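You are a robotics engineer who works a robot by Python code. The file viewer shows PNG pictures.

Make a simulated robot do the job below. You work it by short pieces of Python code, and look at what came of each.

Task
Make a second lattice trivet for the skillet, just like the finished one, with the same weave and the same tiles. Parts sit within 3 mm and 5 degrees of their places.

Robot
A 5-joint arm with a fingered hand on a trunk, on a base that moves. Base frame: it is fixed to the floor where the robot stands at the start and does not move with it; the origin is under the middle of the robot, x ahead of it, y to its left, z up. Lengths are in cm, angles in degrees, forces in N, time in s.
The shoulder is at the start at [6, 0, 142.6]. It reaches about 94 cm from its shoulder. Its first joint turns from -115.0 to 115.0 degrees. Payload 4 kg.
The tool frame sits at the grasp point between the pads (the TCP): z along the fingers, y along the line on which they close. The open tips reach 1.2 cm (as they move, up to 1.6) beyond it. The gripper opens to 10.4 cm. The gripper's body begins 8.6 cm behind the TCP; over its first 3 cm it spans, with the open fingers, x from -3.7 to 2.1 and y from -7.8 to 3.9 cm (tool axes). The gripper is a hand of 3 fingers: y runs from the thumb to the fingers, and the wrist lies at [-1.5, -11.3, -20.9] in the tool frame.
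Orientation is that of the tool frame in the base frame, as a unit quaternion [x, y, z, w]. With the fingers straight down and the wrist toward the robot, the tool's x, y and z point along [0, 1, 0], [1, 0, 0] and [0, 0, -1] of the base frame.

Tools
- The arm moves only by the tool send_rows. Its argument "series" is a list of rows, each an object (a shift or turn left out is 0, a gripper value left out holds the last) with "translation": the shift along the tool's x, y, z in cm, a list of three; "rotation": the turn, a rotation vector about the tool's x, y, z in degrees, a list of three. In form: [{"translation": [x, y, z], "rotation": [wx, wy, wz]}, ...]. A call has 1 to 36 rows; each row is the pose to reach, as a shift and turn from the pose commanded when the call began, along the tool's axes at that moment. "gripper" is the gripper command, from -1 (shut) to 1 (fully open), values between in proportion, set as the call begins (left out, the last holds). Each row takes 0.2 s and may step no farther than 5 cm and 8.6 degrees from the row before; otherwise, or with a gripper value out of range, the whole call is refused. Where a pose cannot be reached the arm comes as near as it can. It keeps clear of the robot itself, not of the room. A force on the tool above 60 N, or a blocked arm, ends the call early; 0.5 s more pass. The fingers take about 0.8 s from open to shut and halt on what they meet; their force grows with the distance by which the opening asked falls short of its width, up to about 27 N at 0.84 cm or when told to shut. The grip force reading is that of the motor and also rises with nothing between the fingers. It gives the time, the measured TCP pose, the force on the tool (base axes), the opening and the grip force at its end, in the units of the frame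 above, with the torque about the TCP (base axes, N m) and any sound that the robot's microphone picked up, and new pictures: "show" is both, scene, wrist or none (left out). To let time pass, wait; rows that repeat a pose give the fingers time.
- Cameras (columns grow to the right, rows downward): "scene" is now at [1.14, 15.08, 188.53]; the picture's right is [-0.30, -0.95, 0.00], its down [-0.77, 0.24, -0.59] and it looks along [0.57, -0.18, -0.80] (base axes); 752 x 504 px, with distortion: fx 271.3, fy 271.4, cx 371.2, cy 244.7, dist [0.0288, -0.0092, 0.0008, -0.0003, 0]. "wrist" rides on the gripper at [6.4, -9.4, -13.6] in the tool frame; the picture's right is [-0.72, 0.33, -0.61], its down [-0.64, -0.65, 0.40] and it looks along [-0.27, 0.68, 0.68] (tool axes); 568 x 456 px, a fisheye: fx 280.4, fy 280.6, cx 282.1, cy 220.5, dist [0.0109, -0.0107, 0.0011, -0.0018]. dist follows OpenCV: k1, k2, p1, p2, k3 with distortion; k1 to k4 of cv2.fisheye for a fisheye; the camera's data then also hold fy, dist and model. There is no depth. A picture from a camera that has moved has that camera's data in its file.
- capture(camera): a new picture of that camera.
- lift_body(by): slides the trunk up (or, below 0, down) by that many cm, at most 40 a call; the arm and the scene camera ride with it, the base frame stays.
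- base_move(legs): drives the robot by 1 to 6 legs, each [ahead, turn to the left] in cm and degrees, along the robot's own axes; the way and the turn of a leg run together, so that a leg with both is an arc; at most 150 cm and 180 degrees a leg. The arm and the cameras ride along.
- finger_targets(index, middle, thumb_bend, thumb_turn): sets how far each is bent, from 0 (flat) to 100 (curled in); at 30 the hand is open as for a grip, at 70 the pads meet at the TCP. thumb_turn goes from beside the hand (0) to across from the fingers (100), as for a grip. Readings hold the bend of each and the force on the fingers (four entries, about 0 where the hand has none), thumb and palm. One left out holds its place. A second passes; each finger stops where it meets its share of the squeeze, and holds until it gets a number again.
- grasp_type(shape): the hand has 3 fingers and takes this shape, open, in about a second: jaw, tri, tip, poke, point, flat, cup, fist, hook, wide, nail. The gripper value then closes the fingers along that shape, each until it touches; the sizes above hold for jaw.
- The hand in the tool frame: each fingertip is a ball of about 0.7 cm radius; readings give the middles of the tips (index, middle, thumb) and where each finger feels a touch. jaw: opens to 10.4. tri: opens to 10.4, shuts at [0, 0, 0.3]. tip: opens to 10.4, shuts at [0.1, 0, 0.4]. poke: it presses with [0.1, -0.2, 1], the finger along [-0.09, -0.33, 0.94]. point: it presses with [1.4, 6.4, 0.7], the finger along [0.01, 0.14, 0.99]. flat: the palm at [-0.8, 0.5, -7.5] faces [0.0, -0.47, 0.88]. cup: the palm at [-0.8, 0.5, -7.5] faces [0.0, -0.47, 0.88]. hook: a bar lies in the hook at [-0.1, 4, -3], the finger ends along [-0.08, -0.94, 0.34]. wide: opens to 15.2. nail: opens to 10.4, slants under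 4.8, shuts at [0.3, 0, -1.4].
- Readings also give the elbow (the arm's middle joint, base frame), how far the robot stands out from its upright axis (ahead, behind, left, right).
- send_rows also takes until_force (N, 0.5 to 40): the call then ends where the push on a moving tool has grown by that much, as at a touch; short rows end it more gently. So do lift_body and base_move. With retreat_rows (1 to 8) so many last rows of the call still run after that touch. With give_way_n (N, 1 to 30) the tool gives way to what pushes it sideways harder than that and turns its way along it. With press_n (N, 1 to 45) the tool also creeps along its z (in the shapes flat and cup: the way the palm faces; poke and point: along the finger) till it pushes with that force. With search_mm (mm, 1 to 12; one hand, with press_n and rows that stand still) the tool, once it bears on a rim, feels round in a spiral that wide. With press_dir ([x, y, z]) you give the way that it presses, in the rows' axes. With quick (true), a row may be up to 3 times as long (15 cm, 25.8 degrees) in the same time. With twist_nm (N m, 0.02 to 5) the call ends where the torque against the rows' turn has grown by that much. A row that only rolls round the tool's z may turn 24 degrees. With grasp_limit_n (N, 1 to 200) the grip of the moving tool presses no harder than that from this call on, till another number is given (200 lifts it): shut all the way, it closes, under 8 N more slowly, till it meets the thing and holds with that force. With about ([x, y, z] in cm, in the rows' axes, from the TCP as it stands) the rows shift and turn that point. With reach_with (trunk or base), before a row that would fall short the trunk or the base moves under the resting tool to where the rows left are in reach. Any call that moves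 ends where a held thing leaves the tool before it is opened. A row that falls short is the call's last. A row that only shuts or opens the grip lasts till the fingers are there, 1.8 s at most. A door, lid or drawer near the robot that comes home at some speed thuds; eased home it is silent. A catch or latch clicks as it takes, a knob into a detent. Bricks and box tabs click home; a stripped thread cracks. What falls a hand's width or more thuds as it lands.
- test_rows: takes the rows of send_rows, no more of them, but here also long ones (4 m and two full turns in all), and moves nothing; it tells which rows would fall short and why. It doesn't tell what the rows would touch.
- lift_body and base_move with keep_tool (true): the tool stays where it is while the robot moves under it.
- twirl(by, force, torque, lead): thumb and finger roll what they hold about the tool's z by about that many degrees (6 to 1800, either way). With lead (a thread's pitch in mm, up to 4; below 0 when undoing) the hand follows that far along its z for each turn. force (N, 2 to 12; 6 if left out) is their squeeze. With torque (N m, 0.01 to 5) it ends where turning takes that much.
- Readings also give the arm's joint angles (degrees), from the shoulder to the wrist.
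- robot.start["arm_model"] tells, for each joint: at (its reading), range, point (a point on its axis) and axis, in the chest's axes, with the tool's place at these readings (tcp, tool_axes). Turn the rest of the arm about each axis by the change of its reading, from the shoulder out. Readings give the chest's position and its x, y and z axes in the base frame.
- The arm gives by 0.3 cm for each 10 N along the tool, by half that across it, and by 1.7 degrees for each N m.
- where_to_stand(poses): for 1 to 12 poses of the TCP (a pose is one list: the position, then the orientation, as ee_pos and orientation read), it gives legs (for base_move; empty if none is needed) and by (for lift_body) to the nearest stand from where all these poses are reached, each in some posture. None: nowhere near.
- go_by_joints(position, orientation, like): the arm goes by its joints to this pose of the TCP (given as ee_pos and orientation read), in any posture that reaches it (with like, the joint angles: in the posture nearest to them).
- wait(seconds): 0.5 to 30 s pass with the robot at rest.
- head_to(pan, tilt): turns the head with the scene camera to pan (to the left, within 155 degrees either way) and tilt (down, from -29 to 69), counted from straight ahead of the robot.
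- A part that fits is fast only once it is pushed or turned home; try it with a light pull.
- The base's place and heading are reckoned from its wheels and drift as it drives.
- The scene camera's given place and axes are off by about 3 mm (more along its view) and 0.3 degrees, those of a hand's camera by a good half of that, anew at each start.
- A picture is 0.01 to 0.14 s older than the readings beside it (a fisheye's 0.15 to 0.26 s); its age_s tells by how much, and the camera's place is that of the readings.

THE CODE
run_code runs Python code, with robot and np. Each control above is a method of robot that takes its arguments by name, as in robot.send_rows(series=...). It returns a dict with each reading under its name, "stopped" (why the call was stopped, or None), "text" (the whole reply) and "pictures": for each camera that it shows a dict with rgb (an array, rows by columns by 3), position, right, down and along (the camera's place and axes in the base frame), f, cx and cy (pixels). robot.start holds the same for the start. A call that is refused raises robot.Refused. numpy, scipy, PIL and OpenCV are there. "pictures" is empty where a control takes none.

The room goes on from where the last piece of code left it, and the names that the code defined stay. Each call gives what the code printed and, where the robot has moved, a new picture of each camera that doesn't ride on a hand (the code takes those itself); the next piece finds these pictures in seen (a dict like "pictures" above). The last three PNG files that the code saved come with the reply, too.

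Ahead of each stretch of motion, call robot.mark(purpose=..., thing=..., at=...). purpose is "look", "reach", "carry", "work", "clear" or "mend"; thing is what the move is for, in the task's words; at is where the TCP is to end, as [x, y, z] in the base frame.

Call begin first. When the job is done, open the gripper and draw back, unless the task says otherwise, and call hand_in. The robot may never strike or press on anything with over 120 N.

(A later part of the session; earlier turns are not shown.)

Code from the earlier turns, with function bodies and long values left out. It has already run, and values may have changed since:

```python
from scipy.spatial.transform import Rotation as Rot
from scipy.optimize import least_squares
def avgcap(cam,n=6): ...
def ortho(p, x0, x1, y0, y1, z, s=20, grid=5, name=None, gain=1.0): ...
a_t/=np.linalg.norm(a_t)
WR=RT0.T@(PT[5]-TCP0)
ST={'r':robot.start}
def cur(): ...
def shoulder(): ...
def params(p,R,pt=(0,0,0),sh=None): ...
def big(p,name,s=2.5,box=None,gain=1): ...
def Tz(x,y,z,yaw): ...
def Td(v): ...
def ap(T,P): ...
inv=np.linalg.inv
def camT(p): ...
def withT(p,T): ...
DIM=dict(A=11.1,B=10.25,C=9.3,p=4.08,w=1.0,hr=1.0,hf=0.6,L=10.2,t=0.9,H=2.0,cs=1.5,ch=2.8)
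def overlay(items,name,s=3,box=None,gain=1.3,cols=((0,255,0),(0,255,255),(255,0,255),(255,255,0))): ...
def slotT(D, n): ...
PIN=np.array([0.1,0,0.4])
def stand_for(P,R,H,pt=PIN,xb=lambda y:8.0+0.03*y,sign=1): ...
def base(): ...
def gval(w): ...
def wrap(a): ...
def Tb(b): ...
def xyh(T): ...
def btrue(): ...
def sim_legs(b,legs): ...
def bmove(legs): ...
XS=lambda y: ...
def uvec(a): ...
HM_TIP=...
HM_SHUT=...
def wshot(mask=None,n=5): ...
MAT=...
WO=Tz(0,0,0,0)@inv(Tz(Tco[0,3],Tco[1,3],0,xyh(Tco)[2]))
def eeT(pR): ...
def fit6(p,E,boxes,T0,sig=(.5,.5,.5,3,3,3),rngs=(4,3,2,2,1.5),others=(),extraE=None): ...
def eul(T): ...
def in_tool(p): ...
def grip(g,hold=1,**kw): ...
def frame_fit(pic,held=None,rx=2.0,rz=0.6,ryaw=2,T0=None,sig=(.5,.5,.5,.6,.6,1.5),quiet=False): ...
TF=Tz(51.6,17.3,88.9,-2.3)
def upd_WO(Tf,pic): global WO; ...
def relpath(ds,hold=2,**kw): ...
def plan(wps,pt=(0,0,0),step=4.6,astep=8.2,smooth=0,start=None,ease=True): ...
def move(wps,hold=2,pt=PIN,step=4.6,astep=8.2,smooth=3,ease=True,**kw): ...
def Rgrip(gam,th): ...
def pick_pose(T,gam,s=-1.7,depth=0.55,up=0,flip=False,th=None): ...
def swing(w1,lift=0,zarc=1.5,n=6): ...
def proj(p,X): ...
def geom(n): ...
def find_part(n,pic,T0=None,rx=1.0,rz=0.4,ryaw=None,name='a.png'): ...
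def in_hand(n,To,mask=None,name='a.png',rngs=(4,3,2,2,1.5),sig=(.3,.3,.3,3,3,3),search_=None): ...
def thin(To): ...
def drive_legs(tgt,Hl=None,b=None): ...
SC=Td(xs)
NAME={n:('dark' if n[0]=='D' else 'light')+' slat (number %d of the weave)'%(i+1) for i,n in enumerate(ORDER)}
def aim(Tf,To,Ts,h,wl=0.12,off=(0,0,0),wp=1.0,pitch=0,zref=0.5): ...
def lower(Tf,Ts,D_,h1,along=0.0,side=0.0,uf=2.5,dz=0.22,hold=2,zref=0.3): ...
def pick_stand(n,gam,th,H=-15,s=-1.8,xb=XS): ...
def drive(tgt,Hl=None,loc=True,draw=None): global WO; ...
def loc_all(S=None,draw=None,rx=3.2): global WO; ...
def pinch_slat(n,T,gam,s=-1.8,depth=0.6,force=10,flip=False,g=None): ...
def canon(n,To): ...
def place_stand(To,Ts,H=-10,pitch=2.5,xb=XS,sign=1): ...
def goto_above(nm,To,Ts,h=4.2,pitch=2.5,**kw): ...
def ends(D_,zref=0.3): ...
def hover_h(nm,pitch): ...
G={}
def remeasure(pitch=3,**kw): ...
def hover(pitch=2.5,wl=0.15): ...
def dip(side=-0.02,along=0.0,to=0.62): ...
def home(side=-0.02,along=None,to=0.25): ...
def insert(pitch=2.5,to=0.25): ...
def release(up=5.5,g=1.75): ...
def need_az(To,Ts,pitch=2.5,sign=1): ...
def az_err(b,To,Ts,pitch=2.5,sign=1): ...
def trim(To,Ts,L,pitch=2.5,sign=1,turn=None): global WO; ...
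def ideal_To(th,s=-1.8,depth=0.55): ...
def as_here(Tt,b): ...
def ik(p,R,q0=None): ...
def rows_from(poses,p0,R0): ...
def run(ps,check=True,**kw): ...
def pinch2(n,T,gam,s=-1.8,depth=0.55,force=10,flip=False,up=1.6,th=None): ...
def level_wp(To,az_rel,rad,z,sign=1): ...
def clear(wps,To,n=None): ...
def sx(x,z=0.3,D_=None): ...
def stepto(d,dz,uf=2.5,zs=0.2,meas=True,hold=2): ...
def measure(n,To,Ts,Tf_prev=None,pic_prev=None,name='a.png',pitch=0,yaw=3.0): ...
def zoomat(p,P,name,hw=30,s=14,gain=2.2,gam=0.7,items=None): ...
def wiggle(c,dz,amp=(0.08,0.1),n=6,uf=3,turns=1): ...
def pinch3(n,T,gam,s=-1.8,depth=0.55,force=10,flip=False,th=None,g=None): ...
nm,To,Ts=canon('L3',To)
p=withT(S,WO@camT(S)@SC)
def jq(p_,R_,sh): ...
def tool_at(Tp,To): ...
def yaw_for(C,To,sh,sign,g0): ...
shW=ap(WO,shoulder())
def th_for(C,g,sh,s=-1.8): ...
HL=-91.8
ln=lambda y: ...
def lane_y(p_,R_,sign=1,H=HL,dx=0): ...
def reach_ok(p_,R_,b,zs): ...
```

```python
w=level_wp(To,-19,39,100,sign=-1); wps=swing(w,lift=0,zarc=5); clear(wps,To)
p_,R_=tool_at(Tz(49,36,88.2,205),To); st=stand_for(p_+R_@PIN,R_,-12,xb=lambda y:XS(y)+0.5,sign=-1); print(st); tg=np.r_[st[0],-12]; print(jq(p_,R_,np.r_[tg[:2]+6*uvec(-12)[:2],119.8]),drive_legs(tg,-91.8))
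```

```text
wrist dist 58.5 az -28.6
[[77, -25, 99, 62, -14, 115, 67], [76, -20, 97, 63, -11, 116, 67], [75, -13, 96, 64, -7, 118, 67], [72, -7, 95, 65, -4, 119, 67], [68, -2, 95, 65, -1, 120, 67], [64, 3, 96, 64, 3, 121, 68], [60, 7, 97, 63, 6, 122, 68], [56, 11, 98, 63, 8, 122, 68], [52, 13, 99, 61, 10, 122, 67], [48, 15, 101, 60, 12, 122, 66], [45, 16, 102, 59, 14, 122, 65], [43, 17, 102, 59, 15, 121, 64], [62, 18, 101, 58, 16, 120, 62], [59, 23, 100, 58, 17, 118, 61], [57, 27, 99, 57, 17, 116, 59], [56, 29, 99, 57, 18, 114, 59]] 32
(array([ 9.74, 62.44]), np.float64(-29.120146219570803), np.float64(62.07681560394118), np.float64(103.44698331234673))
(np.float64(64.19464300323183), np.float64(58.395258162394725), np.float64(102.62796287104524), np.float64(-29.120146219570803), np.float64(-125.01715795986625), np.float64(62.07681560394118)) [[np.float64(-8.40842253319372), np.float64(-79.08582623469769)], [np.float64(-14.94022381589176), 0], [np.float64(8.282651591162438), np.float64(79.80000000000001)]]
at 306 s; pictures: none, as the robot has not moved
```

```python
def inward(wps,a,skip=0):
    sh=shoulder(); n=len(wps)-skip; out=list(wps[:skip])
    for i,(P,y,e) in enumerate(wps[skip:]):
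        u=(P-sh)[:2]; u/=np.linalg.norm(u); out.append((P-np.r_[u,0]*a*np.sin(np.pi*(i+1)/n),y,e))
    return out
wps=inward(swing(w,lift=0,zarc=6),7); clear(wps,To)
robot.mark(purpose='carry',thing=NAME['L3'],at=list(ap(inv(WO),[51,37,92])))
move(wps,hold=1)
drive(tg,-91.8)
To,pic=in_hand('L3r',To,search_=(5,8)); print(thin(To),eul(inv(ideal_To(42))@To))
```

```text
[[77, -25, 99, 62, -14, 115, 67], [76, -19, 98, 62, -10, 117, 65], [73, -11, 97, 62, -5, 118, 64], [69, -4, 96, 62, -1, 120, 63], [65, 2, 96, 61, 3, 121, 62], [60, 8, 97, 60, 7, 122, 62], [56, 12, 98, 59, 10, 122, 61], [51, 16, 99, 58, 13, 123, 61], [47, 18, 100, 56, 15, 123, 61], [44, 19, 102, 56, 16, 123, 60], [41, 20, 102, 55, 17, 123, 60], [39, 20, 103, 55, 18, 122, 59], [59, 20, 102, 55, 18, 120, 59], [58, 24, 100, 56, 18, 118, 59], [56, 27, 99, 57, 18, 116, 59], [56, 29, 99, 57, 18, 114, 59]] 32
t 313.9 rows 32 at [59.65 22.38 99.67] err [-0.06  0.17 -0.33] yaw -0.05 e 0.08 F [-0.5, -0.3, -0.4] ff [9.6, 0.0, 0.0, 0.1, 9.6, 0.1] w 0.35
legs [[-8.4, -79.1], [-14.9, 0.0], [8.3, 79.8]] stopped None plan [  9.74  62.44 -12.  ] odo [ 9.63 62.63 -8.31]
loc score 0.25 inl 0.73 base true [ 9.93 62.46 -8.03]
in hand: score 0.78 inl 0.89 n 95 pinch in part [-2.13 -0.06  1.36] world angles [  -1.29    0.94 -150.  ]
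43.88697302046176 [2.12 1.84 1.47]
at 322 s; pictures: scene, a.png
```

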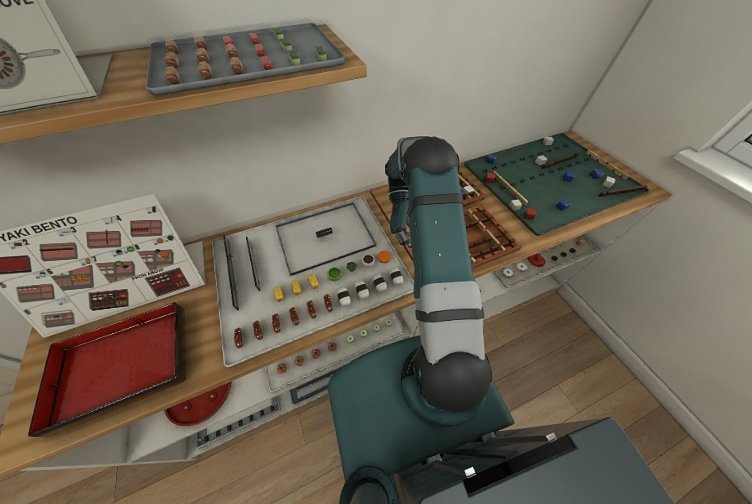

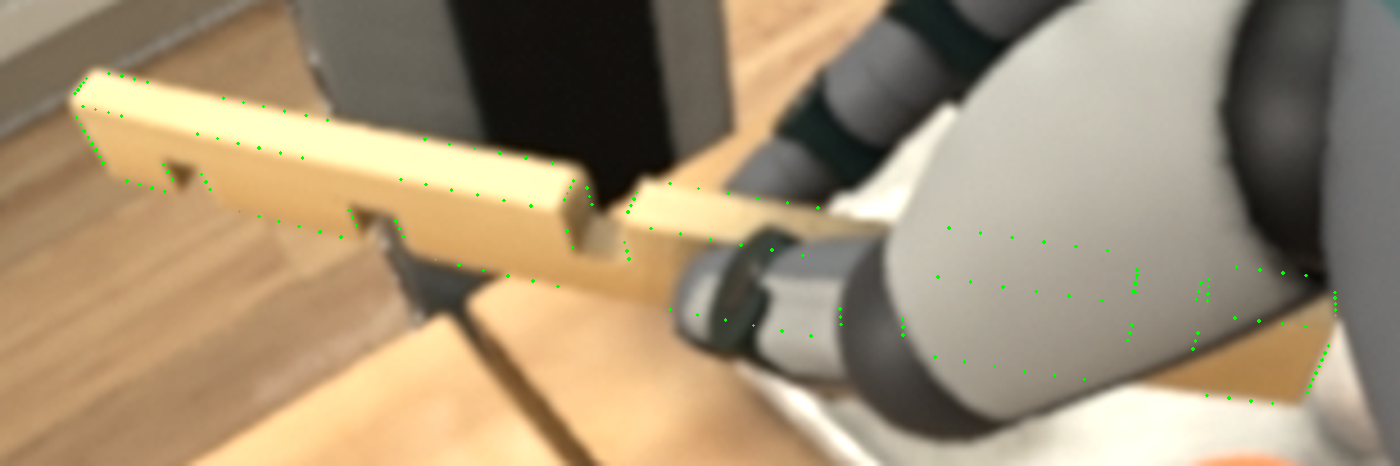

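```python
pic=wshot(HM_SHUT); Tf,mf=frame_fit(pic,(To,geom(nm)[1]),rx=1.6,rz=0.6,ryaw=2); overlay(mf,'b.png',gain=1.0)
upd_WO(Tf,pic); shW=ap(WO,shoulder()); C=np.array([49,36,88.25+1.5]); g1=yaw_for(C,To,shW,-1,205); Tq=inv(WO)@Tz(*C,g1); p_,R_=tool_at(Tq,To); print(g1,jq(p_,R_,shoulder()))
w=params(p_,R_,PIN)[:3]; robot.mark(purpose='carry',thing=NAME['L3'],at=list(w[0]-[0,0,1.5]))
move([w],hold=3,step=3.5)
To,pic=in_hand('L3r',To,search_=(3,5)); Tf,mf=frame_fit(pic,(To,geom(nm)[1]),rx=.8,rz=0.6,ryaw=1); print((TF@inv(Tf)@To)[:3,3],eul(TF@inv(Tf)@To)); big(pic,'b.png',2.2)
```

```text
frame: score 0.80 inl 0.89 n 166 odo [62.49 13.86 89.32] [-0.1  -0.32 -4.81]
base true [ 9.86 62.95 -8.59] frame z 89.32
202.66793991483894 (np.float64(64.25066340491246), np.float64(58.15950734248173), np.float64(103.61427760000329), np.float64(-32.91467086518804), np.float64(-123.0115457035019), np.float64(62.52234459815502))
t 324.8 rows 7 at [62.79 33.42 91.08] err [ 0.1  -0.02 -0.03] yaw -0.13 e 0.24 F [0.1, 0.07, -0.28] ff [9.6, 0.1, 0.0, 0.1, 9.7, 0.0] w 0.36
in hand: score 0.71 inl 0.94 n 100 pinch in part [-2.14 -0.08  1.33] world angles [   1.47    0.02 -160.85]
frame: score 0.80 inl 0.83 n 228 odo [62.14 13.73 89.14] [ 0.09  0.39 -5.24]
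[49.3  36.1  89.71] [   1.71    0.34 -157.91]
at 325 s; pictures: scene, a.png, b.png
```

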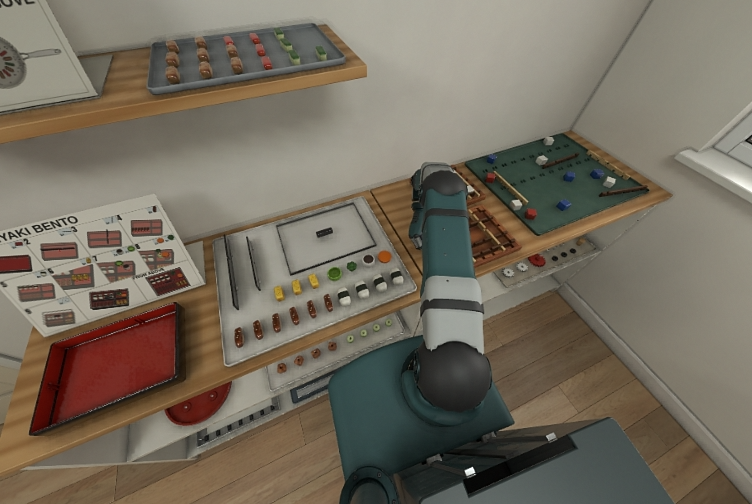

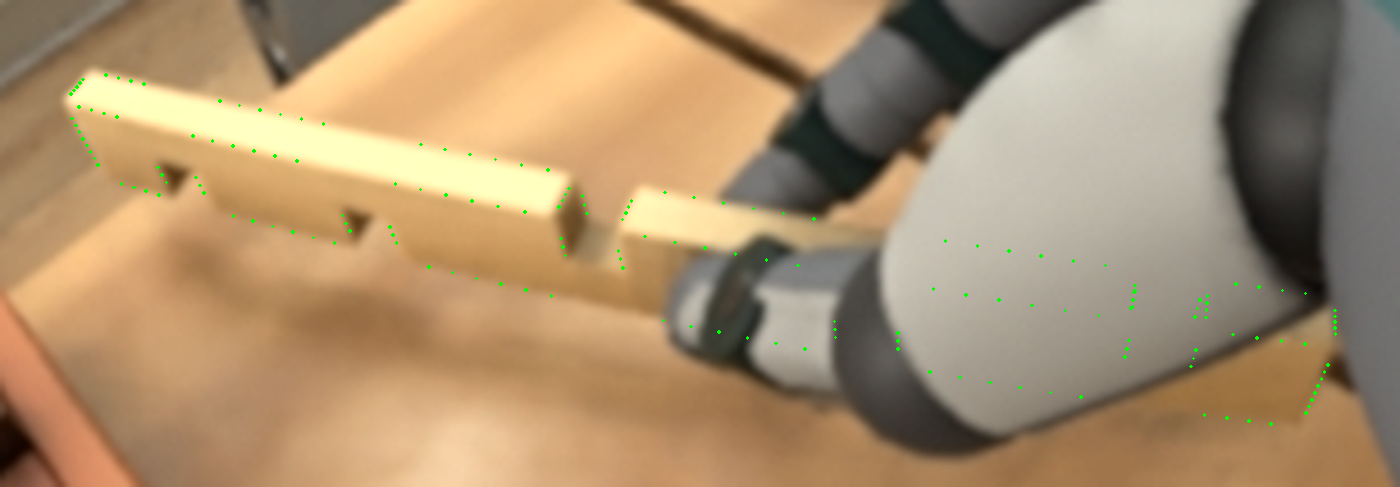

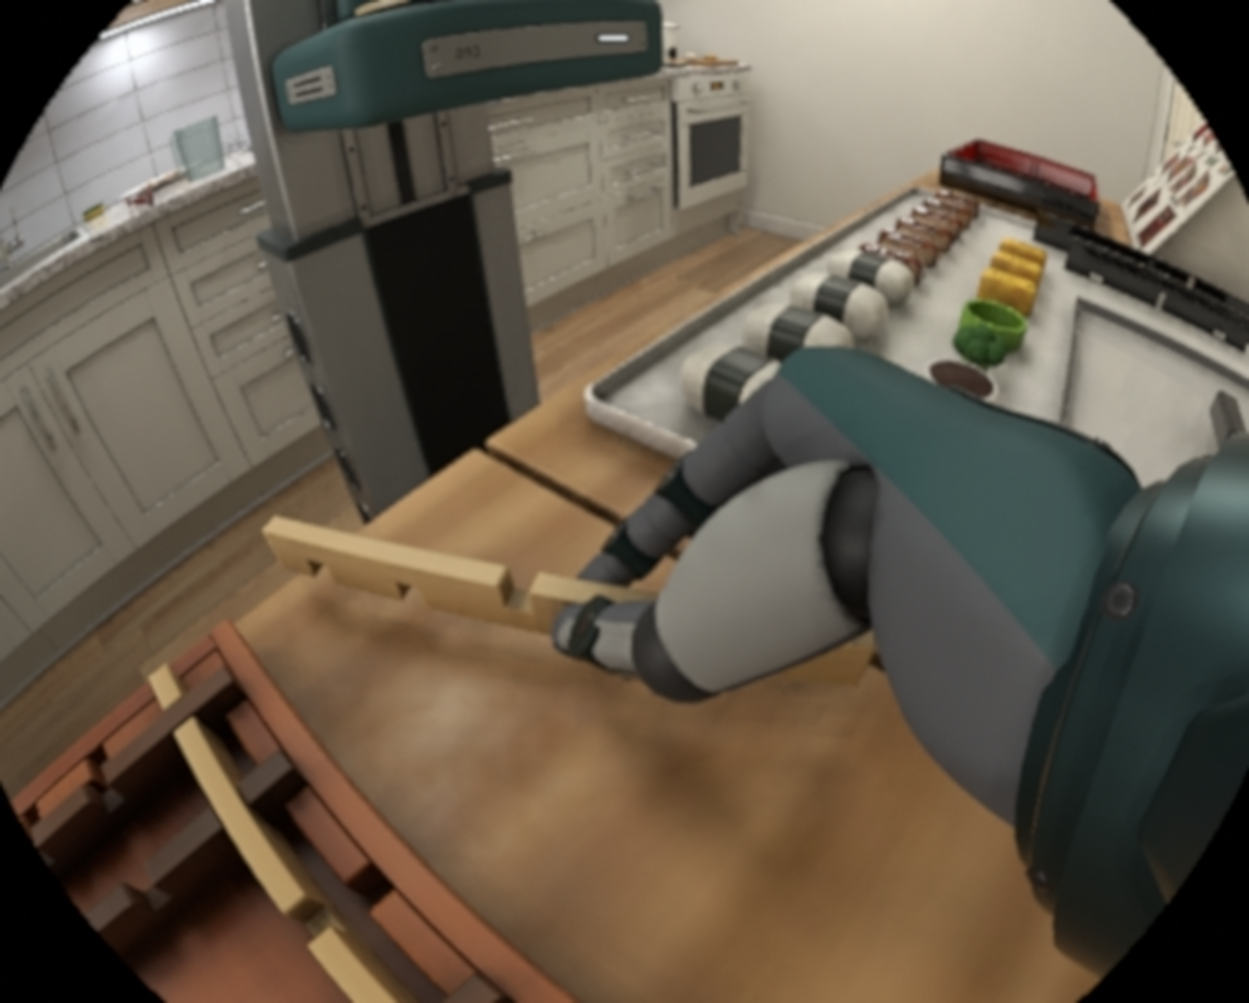

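```python
r=relpath([np.array([0,0,-z]) for z in (0.4,0.8,1.05,1.25,1.4,1.55,1.7,1.85,2.0)],hold=2,until_force=1.5)
To,pic=in_hand('L3r',To,search_=(2,3)); Tf,mf=frame_fit(pic,(To,geom(nm)[1]),rx=.6,rz=0.3,ryaw=0); print((TF@inv(Tf)@To)[:3,3],eul(TF@inv(Tf)@To))
```

```text
STOPPED stopped in row 9: the force on the tool changed by as much as was asked; the commanded pose now lies on the row's line, as far along as the tool got
t 327.2 moved [-0.24 -0.02 -1.76] z 89.32 F [-0.4, -0.8, 1.9] ff [9.5, 0.0, 0.1, 0.0, 9.7, 0.0] w 0.25
in hand: score 0.70 inl 0.93 n 99 pinch in part [-2.14 -0.09  1.3 ] world angles [  -1.04   -0.13 -160.71]
frame: score 0.80 inl 0.86 n 214 odo [62.09 13.6  89.18] [ 0.08  0.19 -5.22]
[49.09 36.22 87.97] [  -0.89    0.01 -157.8 ]
at 327 s; pictures: scene, a.png
```

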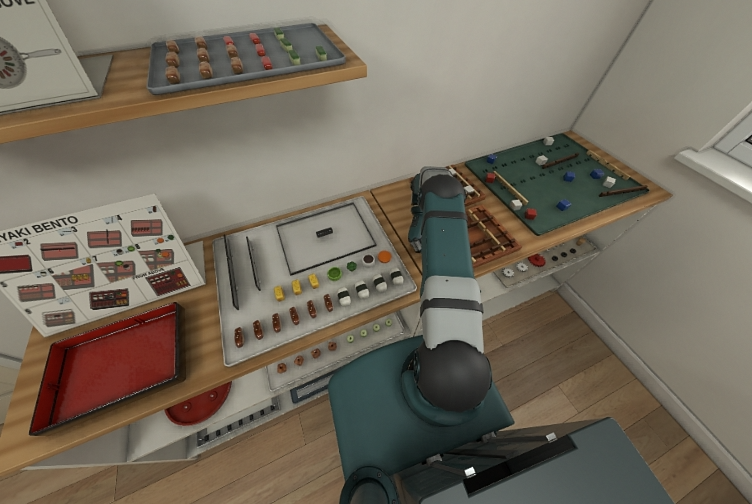

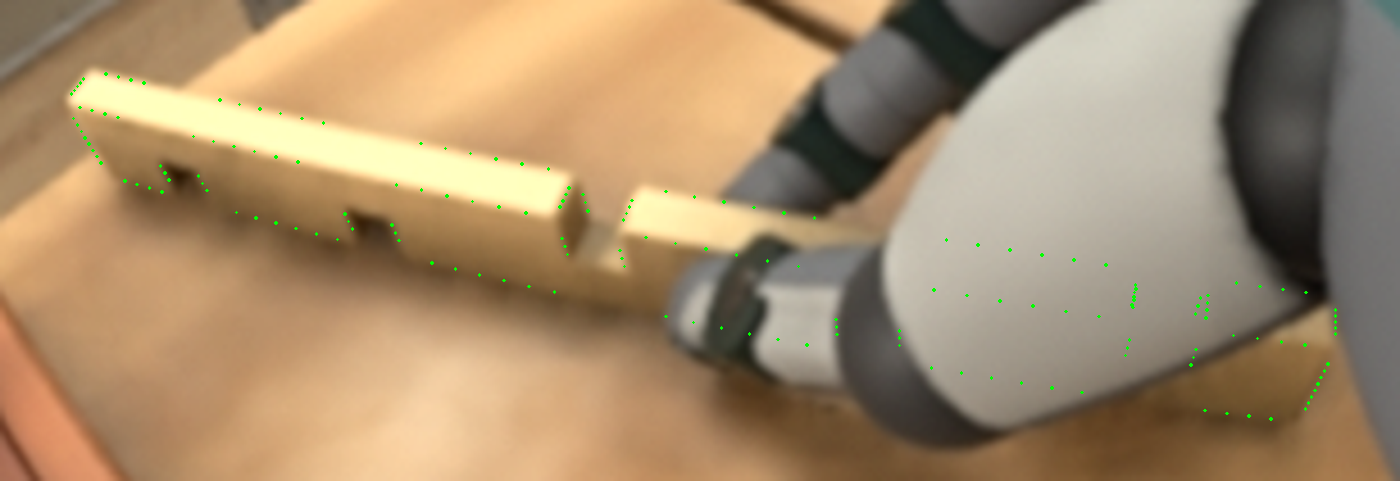

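```python
P,yaw,e,_,_=params(*cur(),PIN); Tw=TF@inv(Tf)@To
robot.mark(purpose='clear',thing=NAME['L3'],at=list(P+[0,0,7]))
grip(gval(1.75)); move([(P+[0,0,7],yaw,e)],hold=2,step=3)
pic=wshot(HM_TIP); Tf,mf=frame_fit(pic,None,rx=.8,rz=0.6,ryaw=0); upd_WO(Tf,pic)
Tl,info,m=fit6(in_tool(pic),*geom('L3r'),Tf@inv(TF)@Tw,rngs=(4,3,2,2,1.5),sig=(.3,.3,.3,3,1,1)); overlay(m,'a.png',gain=1.0)
Tw=TF@inv(Tf)@Tl@Tz(0,0,0,180); print(info['inl'],Tw[:3,3],eul(Tw))
TL3=Tz(Tw[0,3],Tw[1,3],88.0,xyh(Tw)[2])
p_,R_=tool_at(TL3,ideal_To(37)); b=np.r_[lane_y(p_,R_),HL]; print(b,jq(p_,R_,np.r_[b[:2]+6*uvec(HL)[:2],119.8]),reach_ok(p_,R_,b,119.8))
```

```text
t 328.5 None w 1.76 gf 0.0 ff [0.0, 0.1, 0.0, 0.0, 0.0, 0.0] tips [[-0.01, 1.6, 0.43], [-0.97, -0.25, -4.89], [-0.05, -1.68, 0.27]] F [-0.07, -0.12, 0.56]
t 330.2 rows 6 at [62.72 33.51 96.3 ] err [ 0.17  0.11 -0.02] yaw 0.11 e -0.36 F [0.14, 0.05, 0.11] ff [0.0, 0.0, 0.0, 0.1, 0.0, 0.1] w 1.76
frame: score 0.78 inl 0.76 n 258 odo [62.07 13.65 89.02] [-0.32  0.66 -5.35]
base true [ 9.83 62.78 -8.05] frame z 89.02
0.8759124087591241 [49.1 36.3 88.1] [ 1.32 -0.45 22.41]
[  4.89  64.2  -91.8 ] (np.float64(33.715562280611636), np.float64(134.54859476326735), np.float64(-50.58485164310484), np.float64(-32.55188112605024), np.float64(51.61680606136392), np.float64(30.54520249056459)) ([], 0.0)
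at 330 s; pictures: scene, a.png
```

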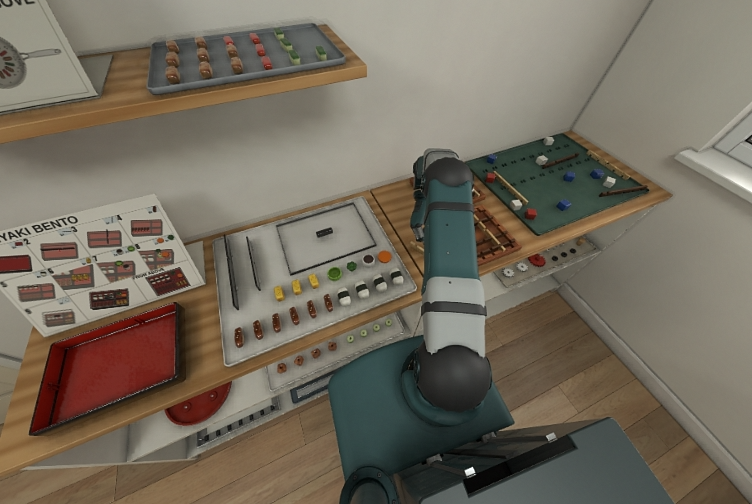

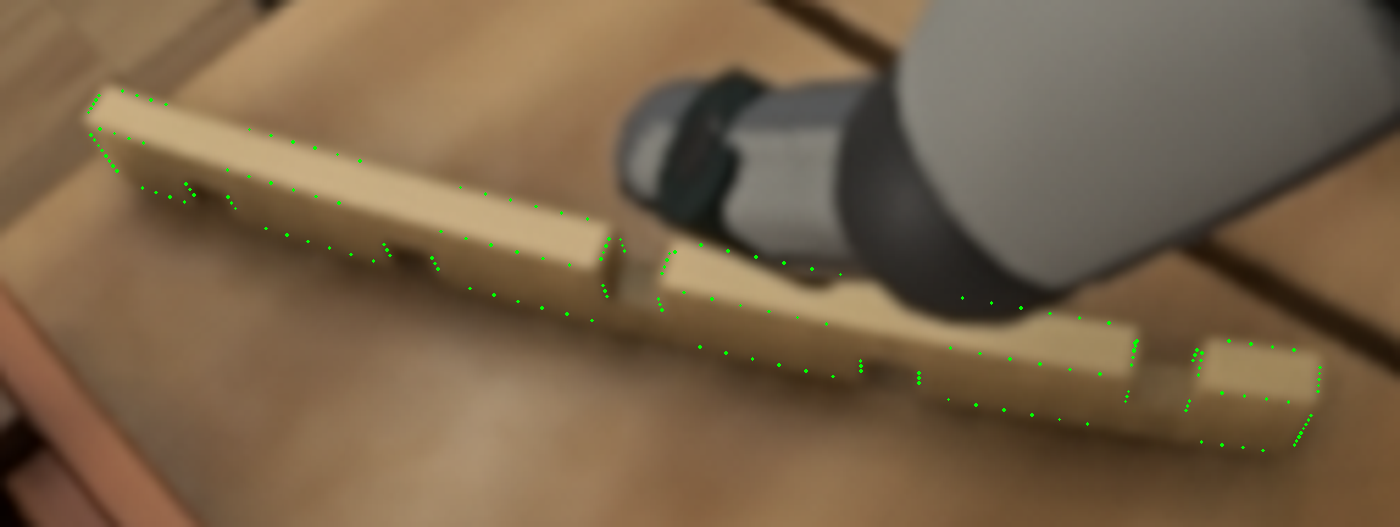

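```python
def lane_legs(y,H=HL,b=None):
    b=btrue() if b is None else b
    def legs(v): return [[v[0],wrap(H-b[2])],[v[1],0]]
    v=least_squares(lambda v:sim_legs(b,legs(v))[:2]-[ln(y),y],[-7,0]).x; return legs(v)
def go(legs,loc=False):
    global WO
    b0=btrue(); r=bmove(legs)
    if r['stopped']: raise Exception('base stopped')
    pl=sim_legs(b0,legs); od=btrue(); dh=wrap(pl[2]-b0[2])
    est=np.r_[.6*pl[:2]+.4*od[:2],.8*(od[2])+.2*pl[2]]; WO=Tb(est)@inv(Tb(base()))
    if loc: loc_all()
    return r
MAT['L3']=[49.1,36.3,22.4]
robot.mark(purpose='reach',thing=NAME['L3'],at=list(ap(inv(WO),[47.4,35.6,94.5])))
go(lane_legs(64.4))
S=avgcap('scene',3); p=withT(S,WO@camT(S)@SC); print(proj(p,np.array([[51,17,89],[76,12,89],[60,-30,89]])))
```

```text
legs [[-8.2, -83.7], [4.1, 0.0]] stopped None plan [  4.9  64.4 -91.8] odo [  5.34  64.4  -87.45]
[[232.44 298.04]
 [144.85 304.91]
 [210.71 200.53]]
at 335 s; pictures: scene
```

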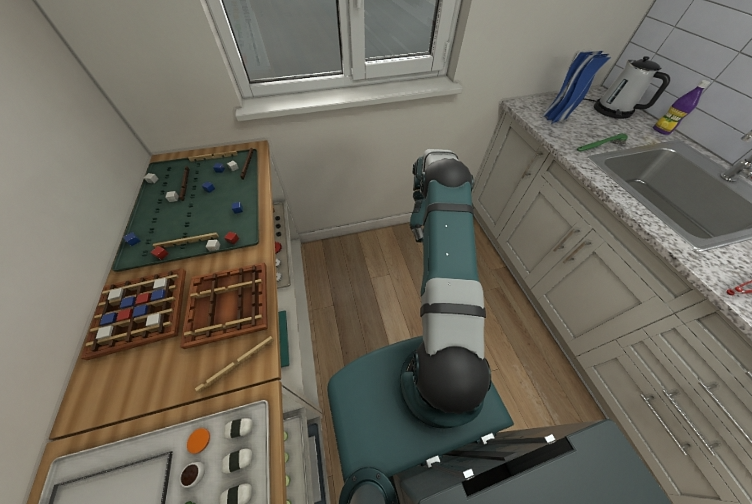

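```python
loc_all()
T0=inv(WO)@TL3; w=pick_pose(T0,-67,s=-1.8,up=5.5); wps=swing(w,zarc=4)
ps=plan(wps,PIN,4.6,8.2,3); print([np.round(np.r_[ap(WO,p_),jq(p_,R_,shoulder())[[0][0]]]).astype(int).tolist() for p_,R_ in ps[::3]])
robot.mark(purpose='reach',thing=NAME['L3'],at=list(w[0])); move(wps,hold=3)
pic=wshot(HM_TIP); T=find_part('L3',pic,T0=T0,rx=1.5)
```

```text
loc score 0.51 inl 0.73 base true [  5.31  64.22 -89.04]
theta 36.9 (free 36.9) lean 0.0 wrist dist 31.3 [59.76 33.48 89.41]
[[-13, 19, 97, 63], [-6, 16, 98, 60], [4, 14, 99, 57], [15, 14, 100, 53], [26, 17, 99, 46], [36, 23, 98, 39], [43, 31, 96, 33], [47, 35, 95, 31]]
t 340.5 rows 23 at [59.96 33.35 95.06] err [ 0.19 -0.13  0.15] yaw -0.13 e -0.07 F [0.18, 0.23, -0.02] ff [0.0, 0.0, 0.1, 0.1, 0.0, 0.0] w 1.76
L3 score 0.56 inl 0.83 n 115 [61.47 34.08 88.03] [-0.12 -0.02 20.86] moved [ 0.01 -0.04  0.03]
at 341 s; pictures: scene, a.png
```

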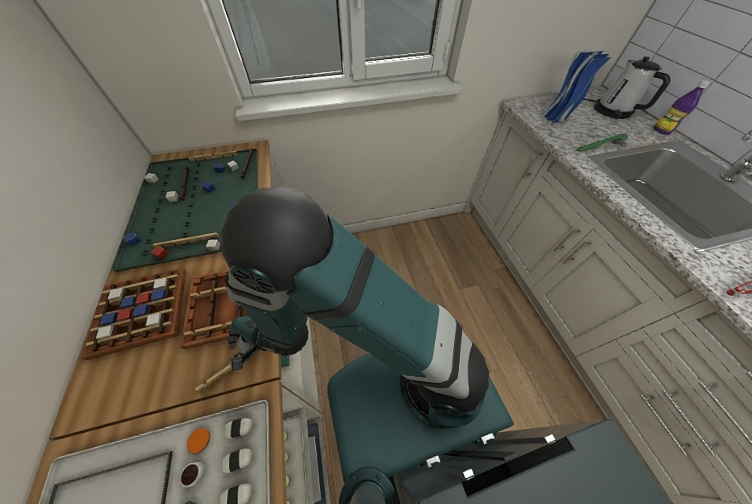

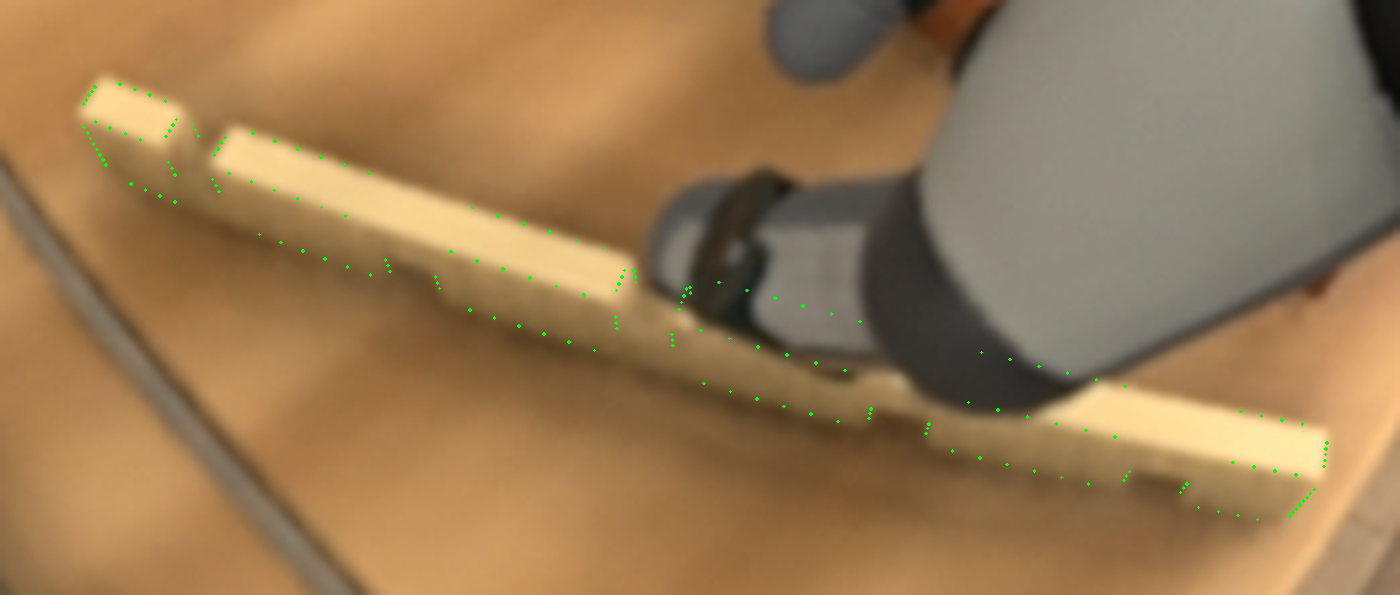

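```python
To=pinch3('L3',T,-67,s=-1.8,depth=0.56)
robot.mark(purpose='carry',thing=NAME['L3'],at=list(ap(inv(WO),[49.8,17.4,95])))
w=level_wp(To,40,56,97.5); move(swing(w,lift=4.5,zarc=0.5,n=3),hold=3)
To,pic=in_hand('L3',To,search_=(5,7)); nm,To,Ts=canon('L3',To); print(nm,thin(To),eul(inv(ideal_To(37))@To))
def lane_for(To,Ts,pitch=2.5,sign=1,H=HL):
    p_,R_=tool_at(TF@Ts@Td([0,0,1.5,0,pitch,0]),To); b=np.r_[lane_y(p_,R_,sign,H),H]; print('lane stand',b,np.round(jq(p_,R_,np.r_[b[:2]+6*uvec(H)[:2],shoulder()[2]]))); return b
b=lane_for(To,Ts); print(btrue())
```

```text
theta 36.9 (free 36.9) lean 0.0 wrist dist 33.3 [59.79 33.44 89.43]
t 344.1 rows 13 at [59.64 33.44 89.46] err [-0.16 -0.    0.03] yaw -0.02 e -0.06 F [0.04, 0.18, 0.21] ff [0.0, 0.0, 0.0, 0.0, 0.0, 0.1] w 1.76
in hand: score 0.59 inl 0.92 n 98 pinch in part [-1.84  0.22  1.38] world angles [-0.34 -0.14 21.01]
t 344.7 moved [ 0.17 -0.05 -0.2 ] z 89.26 F [-0.6, 0.2, 0.1] ff [0.0, 0.0, 0.0, 0.0, 0.0, 0.1] w 1.76
t 346.2 None w 0.13 gf 9.3 ff [10.0, 0.1, 0.0, 0.0, 10.0, 0.0] tips [[0.16, 0.8, 0.4], [-0.9, -0.36, -5.29], [0.03, -1.01, 0.34]] F [-0.14, 0.11, 0.18]
wrist dist 38.8 az -54.5
t 348.8 rows 9 at [53.77 13.56 97.62] err [ 0.04 -0.18  0.12] yaw -0.15 e 0.11 F [0.07, -0.18, -0.16] ff [10.3, 0.0, 0.0, 0.0, 10.3, 0.0] w 0.11
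in hand: score 0.73 inl 0.93 n 98 pinch in part [-1.77 -0.13  1.31] world angles [1.1  1.87 3.45]
L3 38.694151404063646 [0.79 1.66 3.28]
lane stand [  5.88  96.25 -91.8 ] [ 69.  33.  13. -61.  50.  68.]
[  5.31  64.22 -89.04]
at 349 s; pictures: scene, b.png, a.png
```

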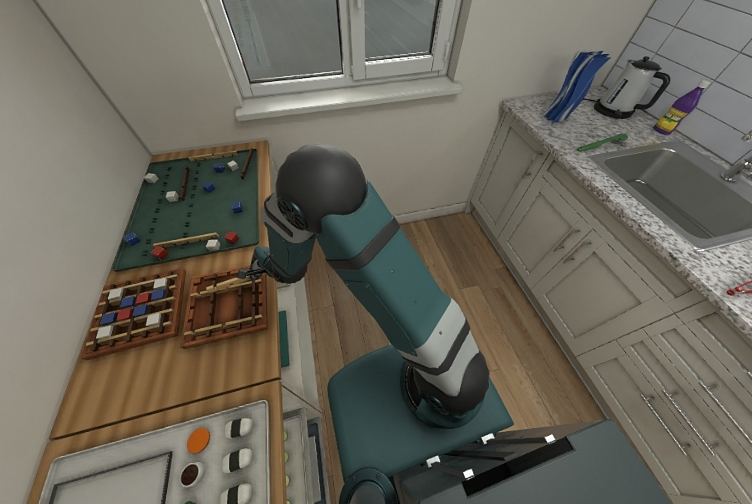

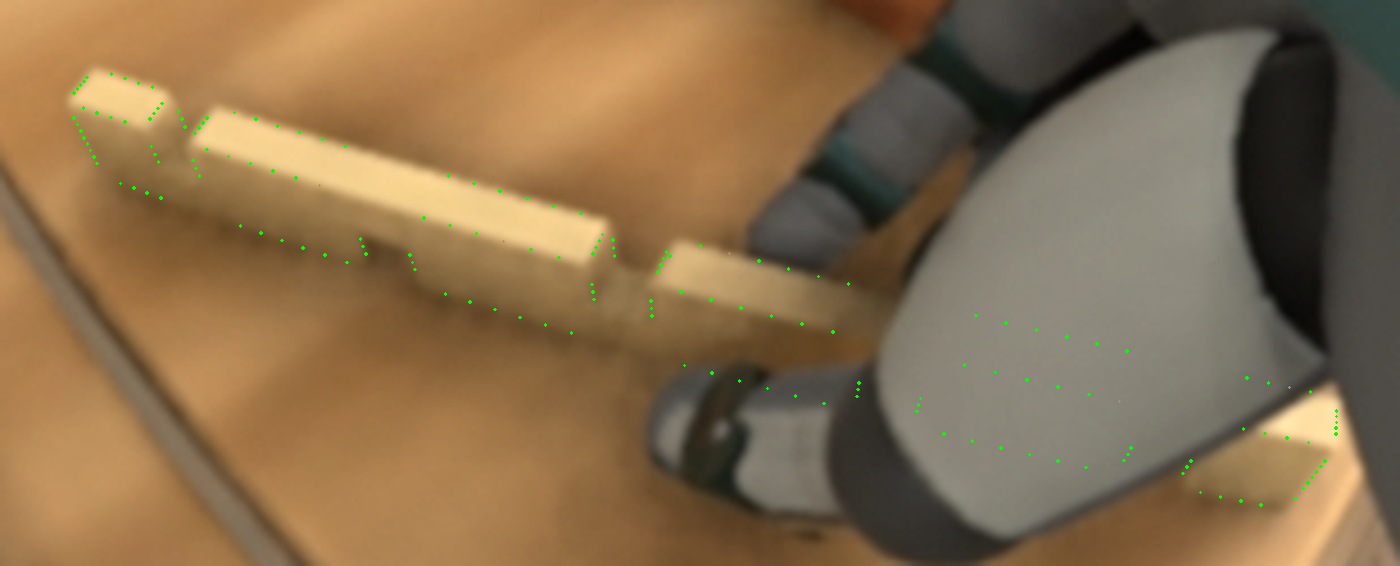

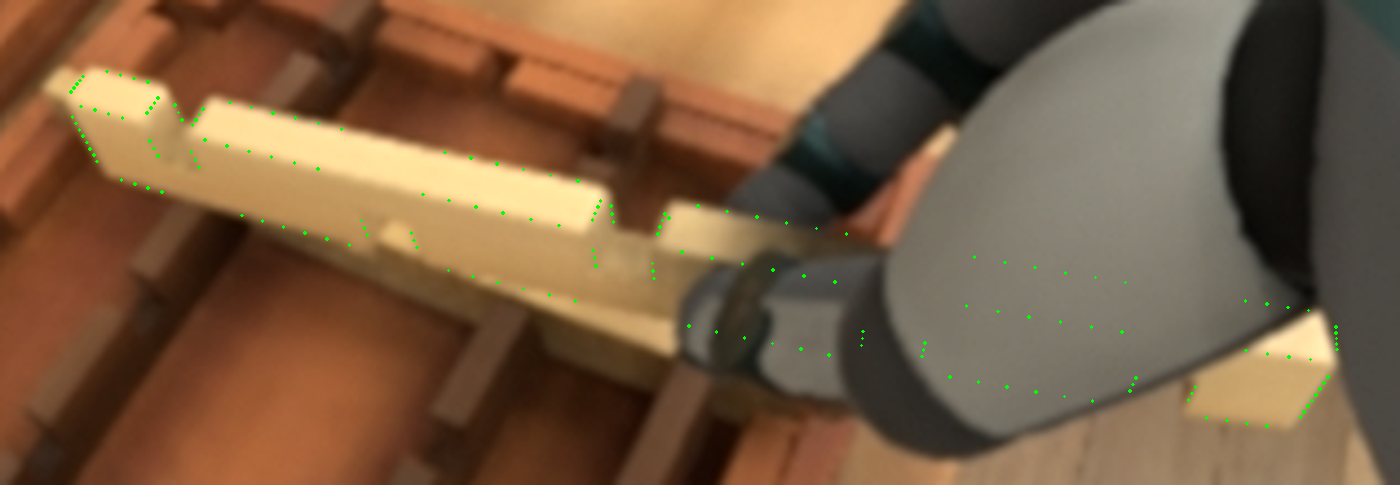

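```python
def lane_arc(y,dx=0,b=None):
    b=btrue() if b is None else b
    v=least_squares(lambda v:sim_legs(b,[v])[:2]-[ln(y)+dx,y],[(y-b[1])*np.sign(np.sin(np.radians(b[2]))),0.1]).x; print('arc',v,sim_legs(b,[v])); return [list(v)]
go(lane_arc(89.5,0.2),loc=True)
To,pic=in_hand(nm,To,search_=(3,6)); print(thin(To),eul(inv(ideal_To(37))@To),'az err',az_err(btrue(),To,Ts,2.5))
Tf=inv(eeT(cur()))@inv(WO)@TF; w=aim(Tf,To,Ts,4,pitch=2.5,wl=0.15)
```

```text
arc [-25.29  -4.49] [  5.87  89.5  -93.53]
legs [[-25.3, -4.5]] stopped None plan [  5.87  89.5  -93.53] odo [  5.73  89.3  -94.04]
loc score 0.40 inl 0.76 base true [  5.82  89.28 -94.04]
in hand: score 0.60 inl 0.89 n 99 pinch in part [-1.82 -0.07  1.42] world angles [ 0.27  1.01 -2.66]
37.96857895583429 [0.23 0.94 1.85] az err 1.865241981213444
aim: lean 2.36 pitch -0.08 yaw 0.01, wrist dist 63.3
at 351 s; pictures: scene, a.png
```

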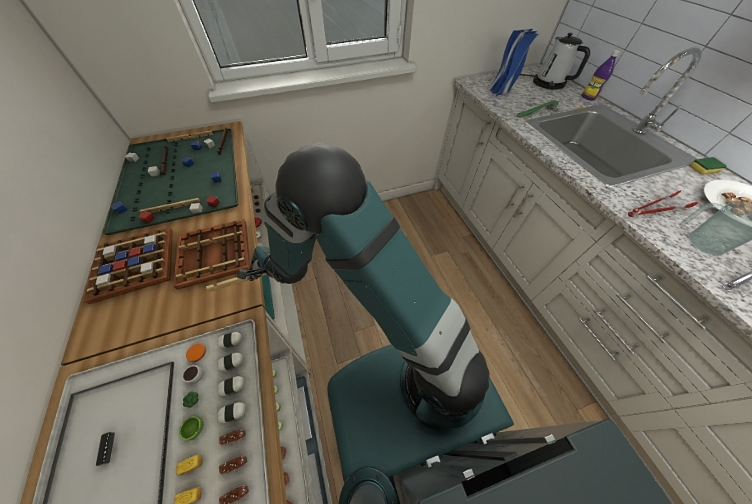

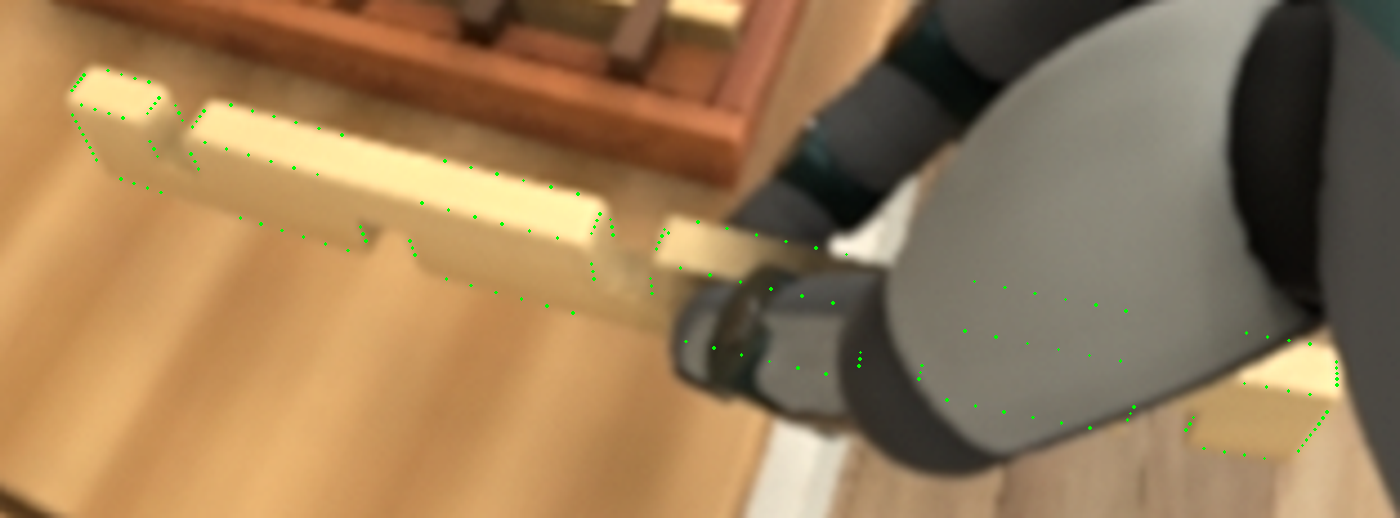

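```python
w=aim(Tf,To,Ts,3.5,pitch=2.5,wl=0.3); robot.mark(purpose='carry',thing=NAME[nm],at=list(w[0])); move(swing(w,zarc=0.8,n=3),hold=3)
To,Tf,pic,D_=measure(nm,To,Ts,pitch=3,yaw=5); G.update(nm=nm,To=To,Tf=Tf,pic=pic,D=D_,Ts=Ts); w=aim(Tf,To,Ts,2.4,pitch=2.5,wl=0.3)
```

```text
aim: lean 2.02 pitch -0.27 yaw 0.04, wrist dist 63.3
t 353.0 rows 9 at [61.47 15.   93.91] err [-0.12 -0.1  -0.23] yaw 0.22 e -0.10 F [0.11, 0.06, -0.21] ff [9.6, 0.1, 0.1, 0.0, 9.6, 0.0] w 0.12
in hand: score 0.72 inl 0.93 n 100 pinch in part [-1.83 -0.13  1.34] world angles [ 3.52  3.19 -4.29]
frame: score 0.77 inl 0.83 n 560 odo [63.48 15.05 89.16] [-0.03 -0.26 -3.7 ]
base true [  5.77  89.34 -94.  ] frame z 89.16
slat vs slot: along -0.269 | +end side -0.085 up 2.76 | -end side 0.188 up 4.06 | lean 3.6
aim: lean -0.14 pitch 0.02 yaw -0.00, wrist dist 62.7
at 353 s; pictures: scene, a.png
```

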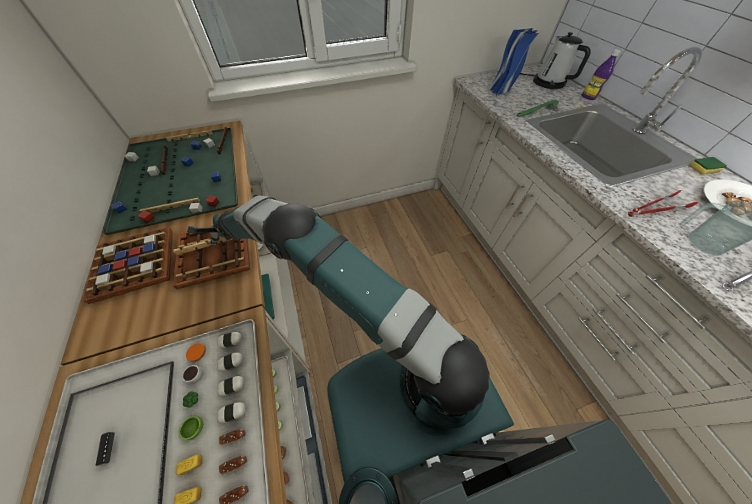

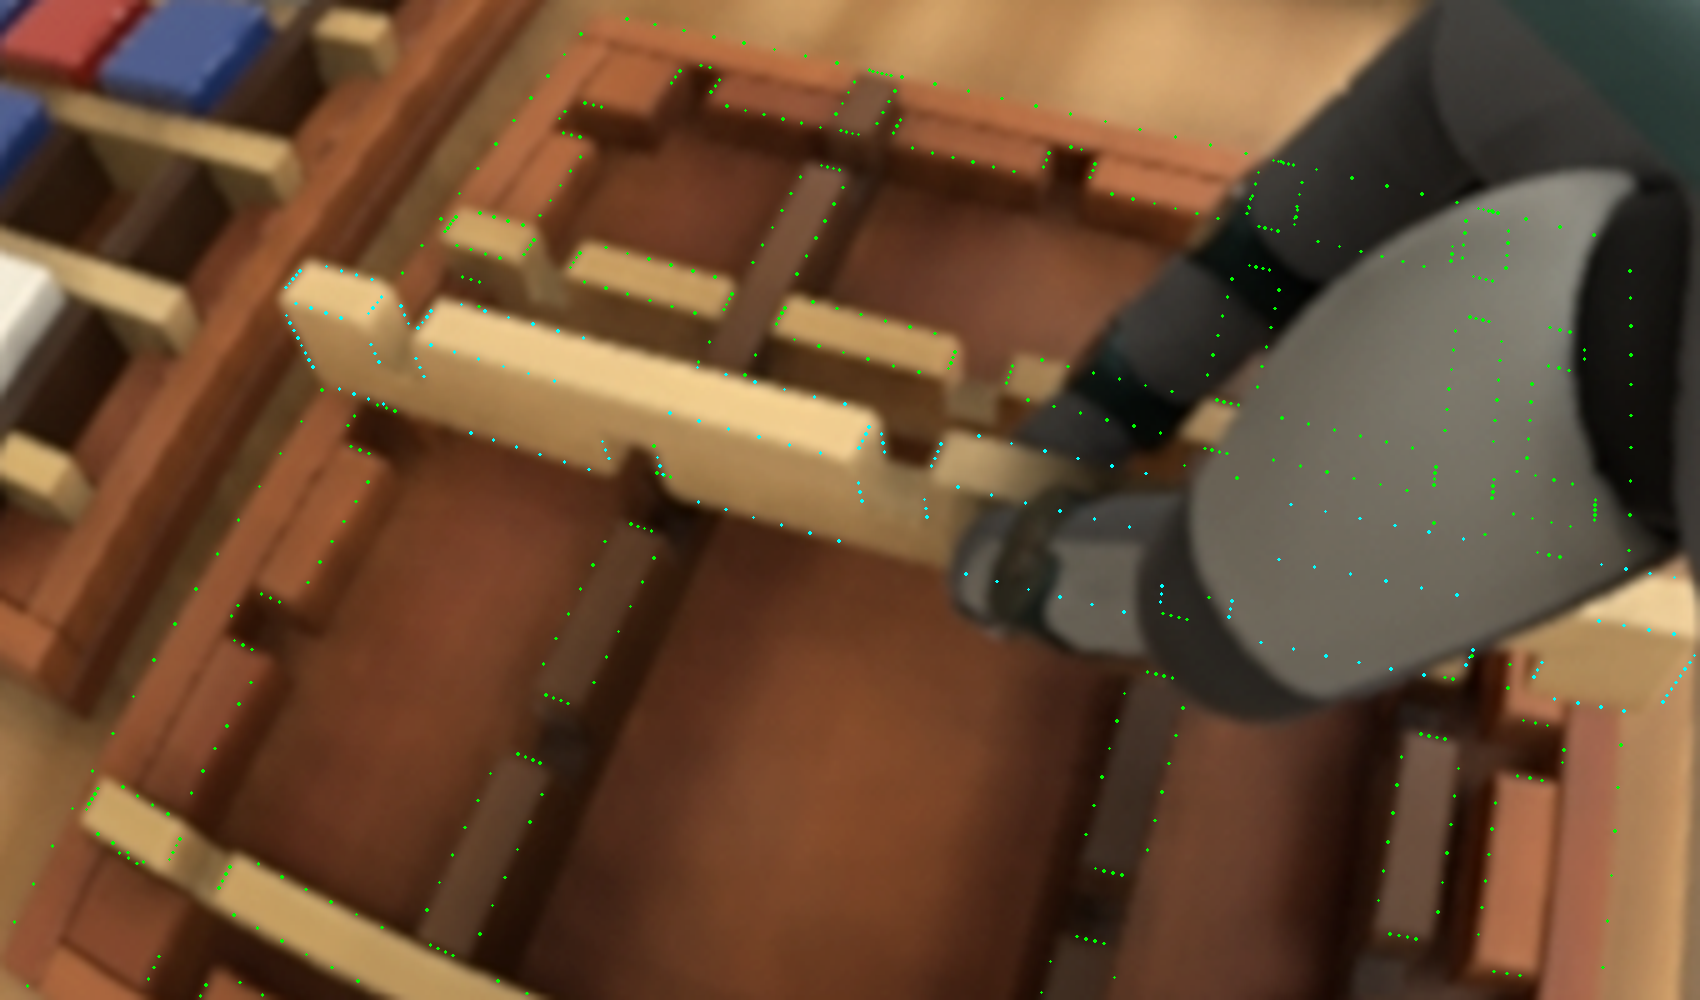

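```python
def hover2(h=2.15,pitch=2.5,wl=0.3,off=(-0.03,-0.05,0)):
    w=aim(G['Tf'],G['To'],G['Ts'],h,pitch=pitch,wl=wl,off=off)
    robot.mark(purpose='carry',thing=NAME[G['nm']],at=list(w[0]-[0,0,h-0.5]))
    move([w],hold=3,step=0.6,astep=2,until_force=2.5); return remeasure()
hover2(); print([np.round(sx(x),2) for x in (9.76,4.01,-4.01,-8.02)])
```

```text
aim: lean -0.20 pitch 0.03 yaw -0.00, wrist dist 62.8
t 355.0 rows 6 at [61.63 14.97 92.86] err [-0.04  0.04  0.24] yaw -0.50 e -0.11 F [-0.08, 0.05, -0.16] ff [10.3, 0.1, 0.0, 0.1, 10.3, 0.0] w 0.12
in hand: score 0.74 inl 0.89 n 104 pinch in part [-1.85 -0.08  1.39] world angles [ 0.71  1.47 -3.59]
frame: score 0.77 inl 0.82 n 548 odo [63.43 15.17 89.23] [ 0.05 -0.19 -3.68]
slat vs slot: along 0.038 | +end side -0.204 up 1.90 | -end side -0.233 up 2.47 | lean 0.7
[array([-0.2,  1.9]), array([-0.21,  2.07]), array([-0.22,  2.3 ]), array([-0.23,  2.41])]
at 355 s; pictures: scene, a.png
```

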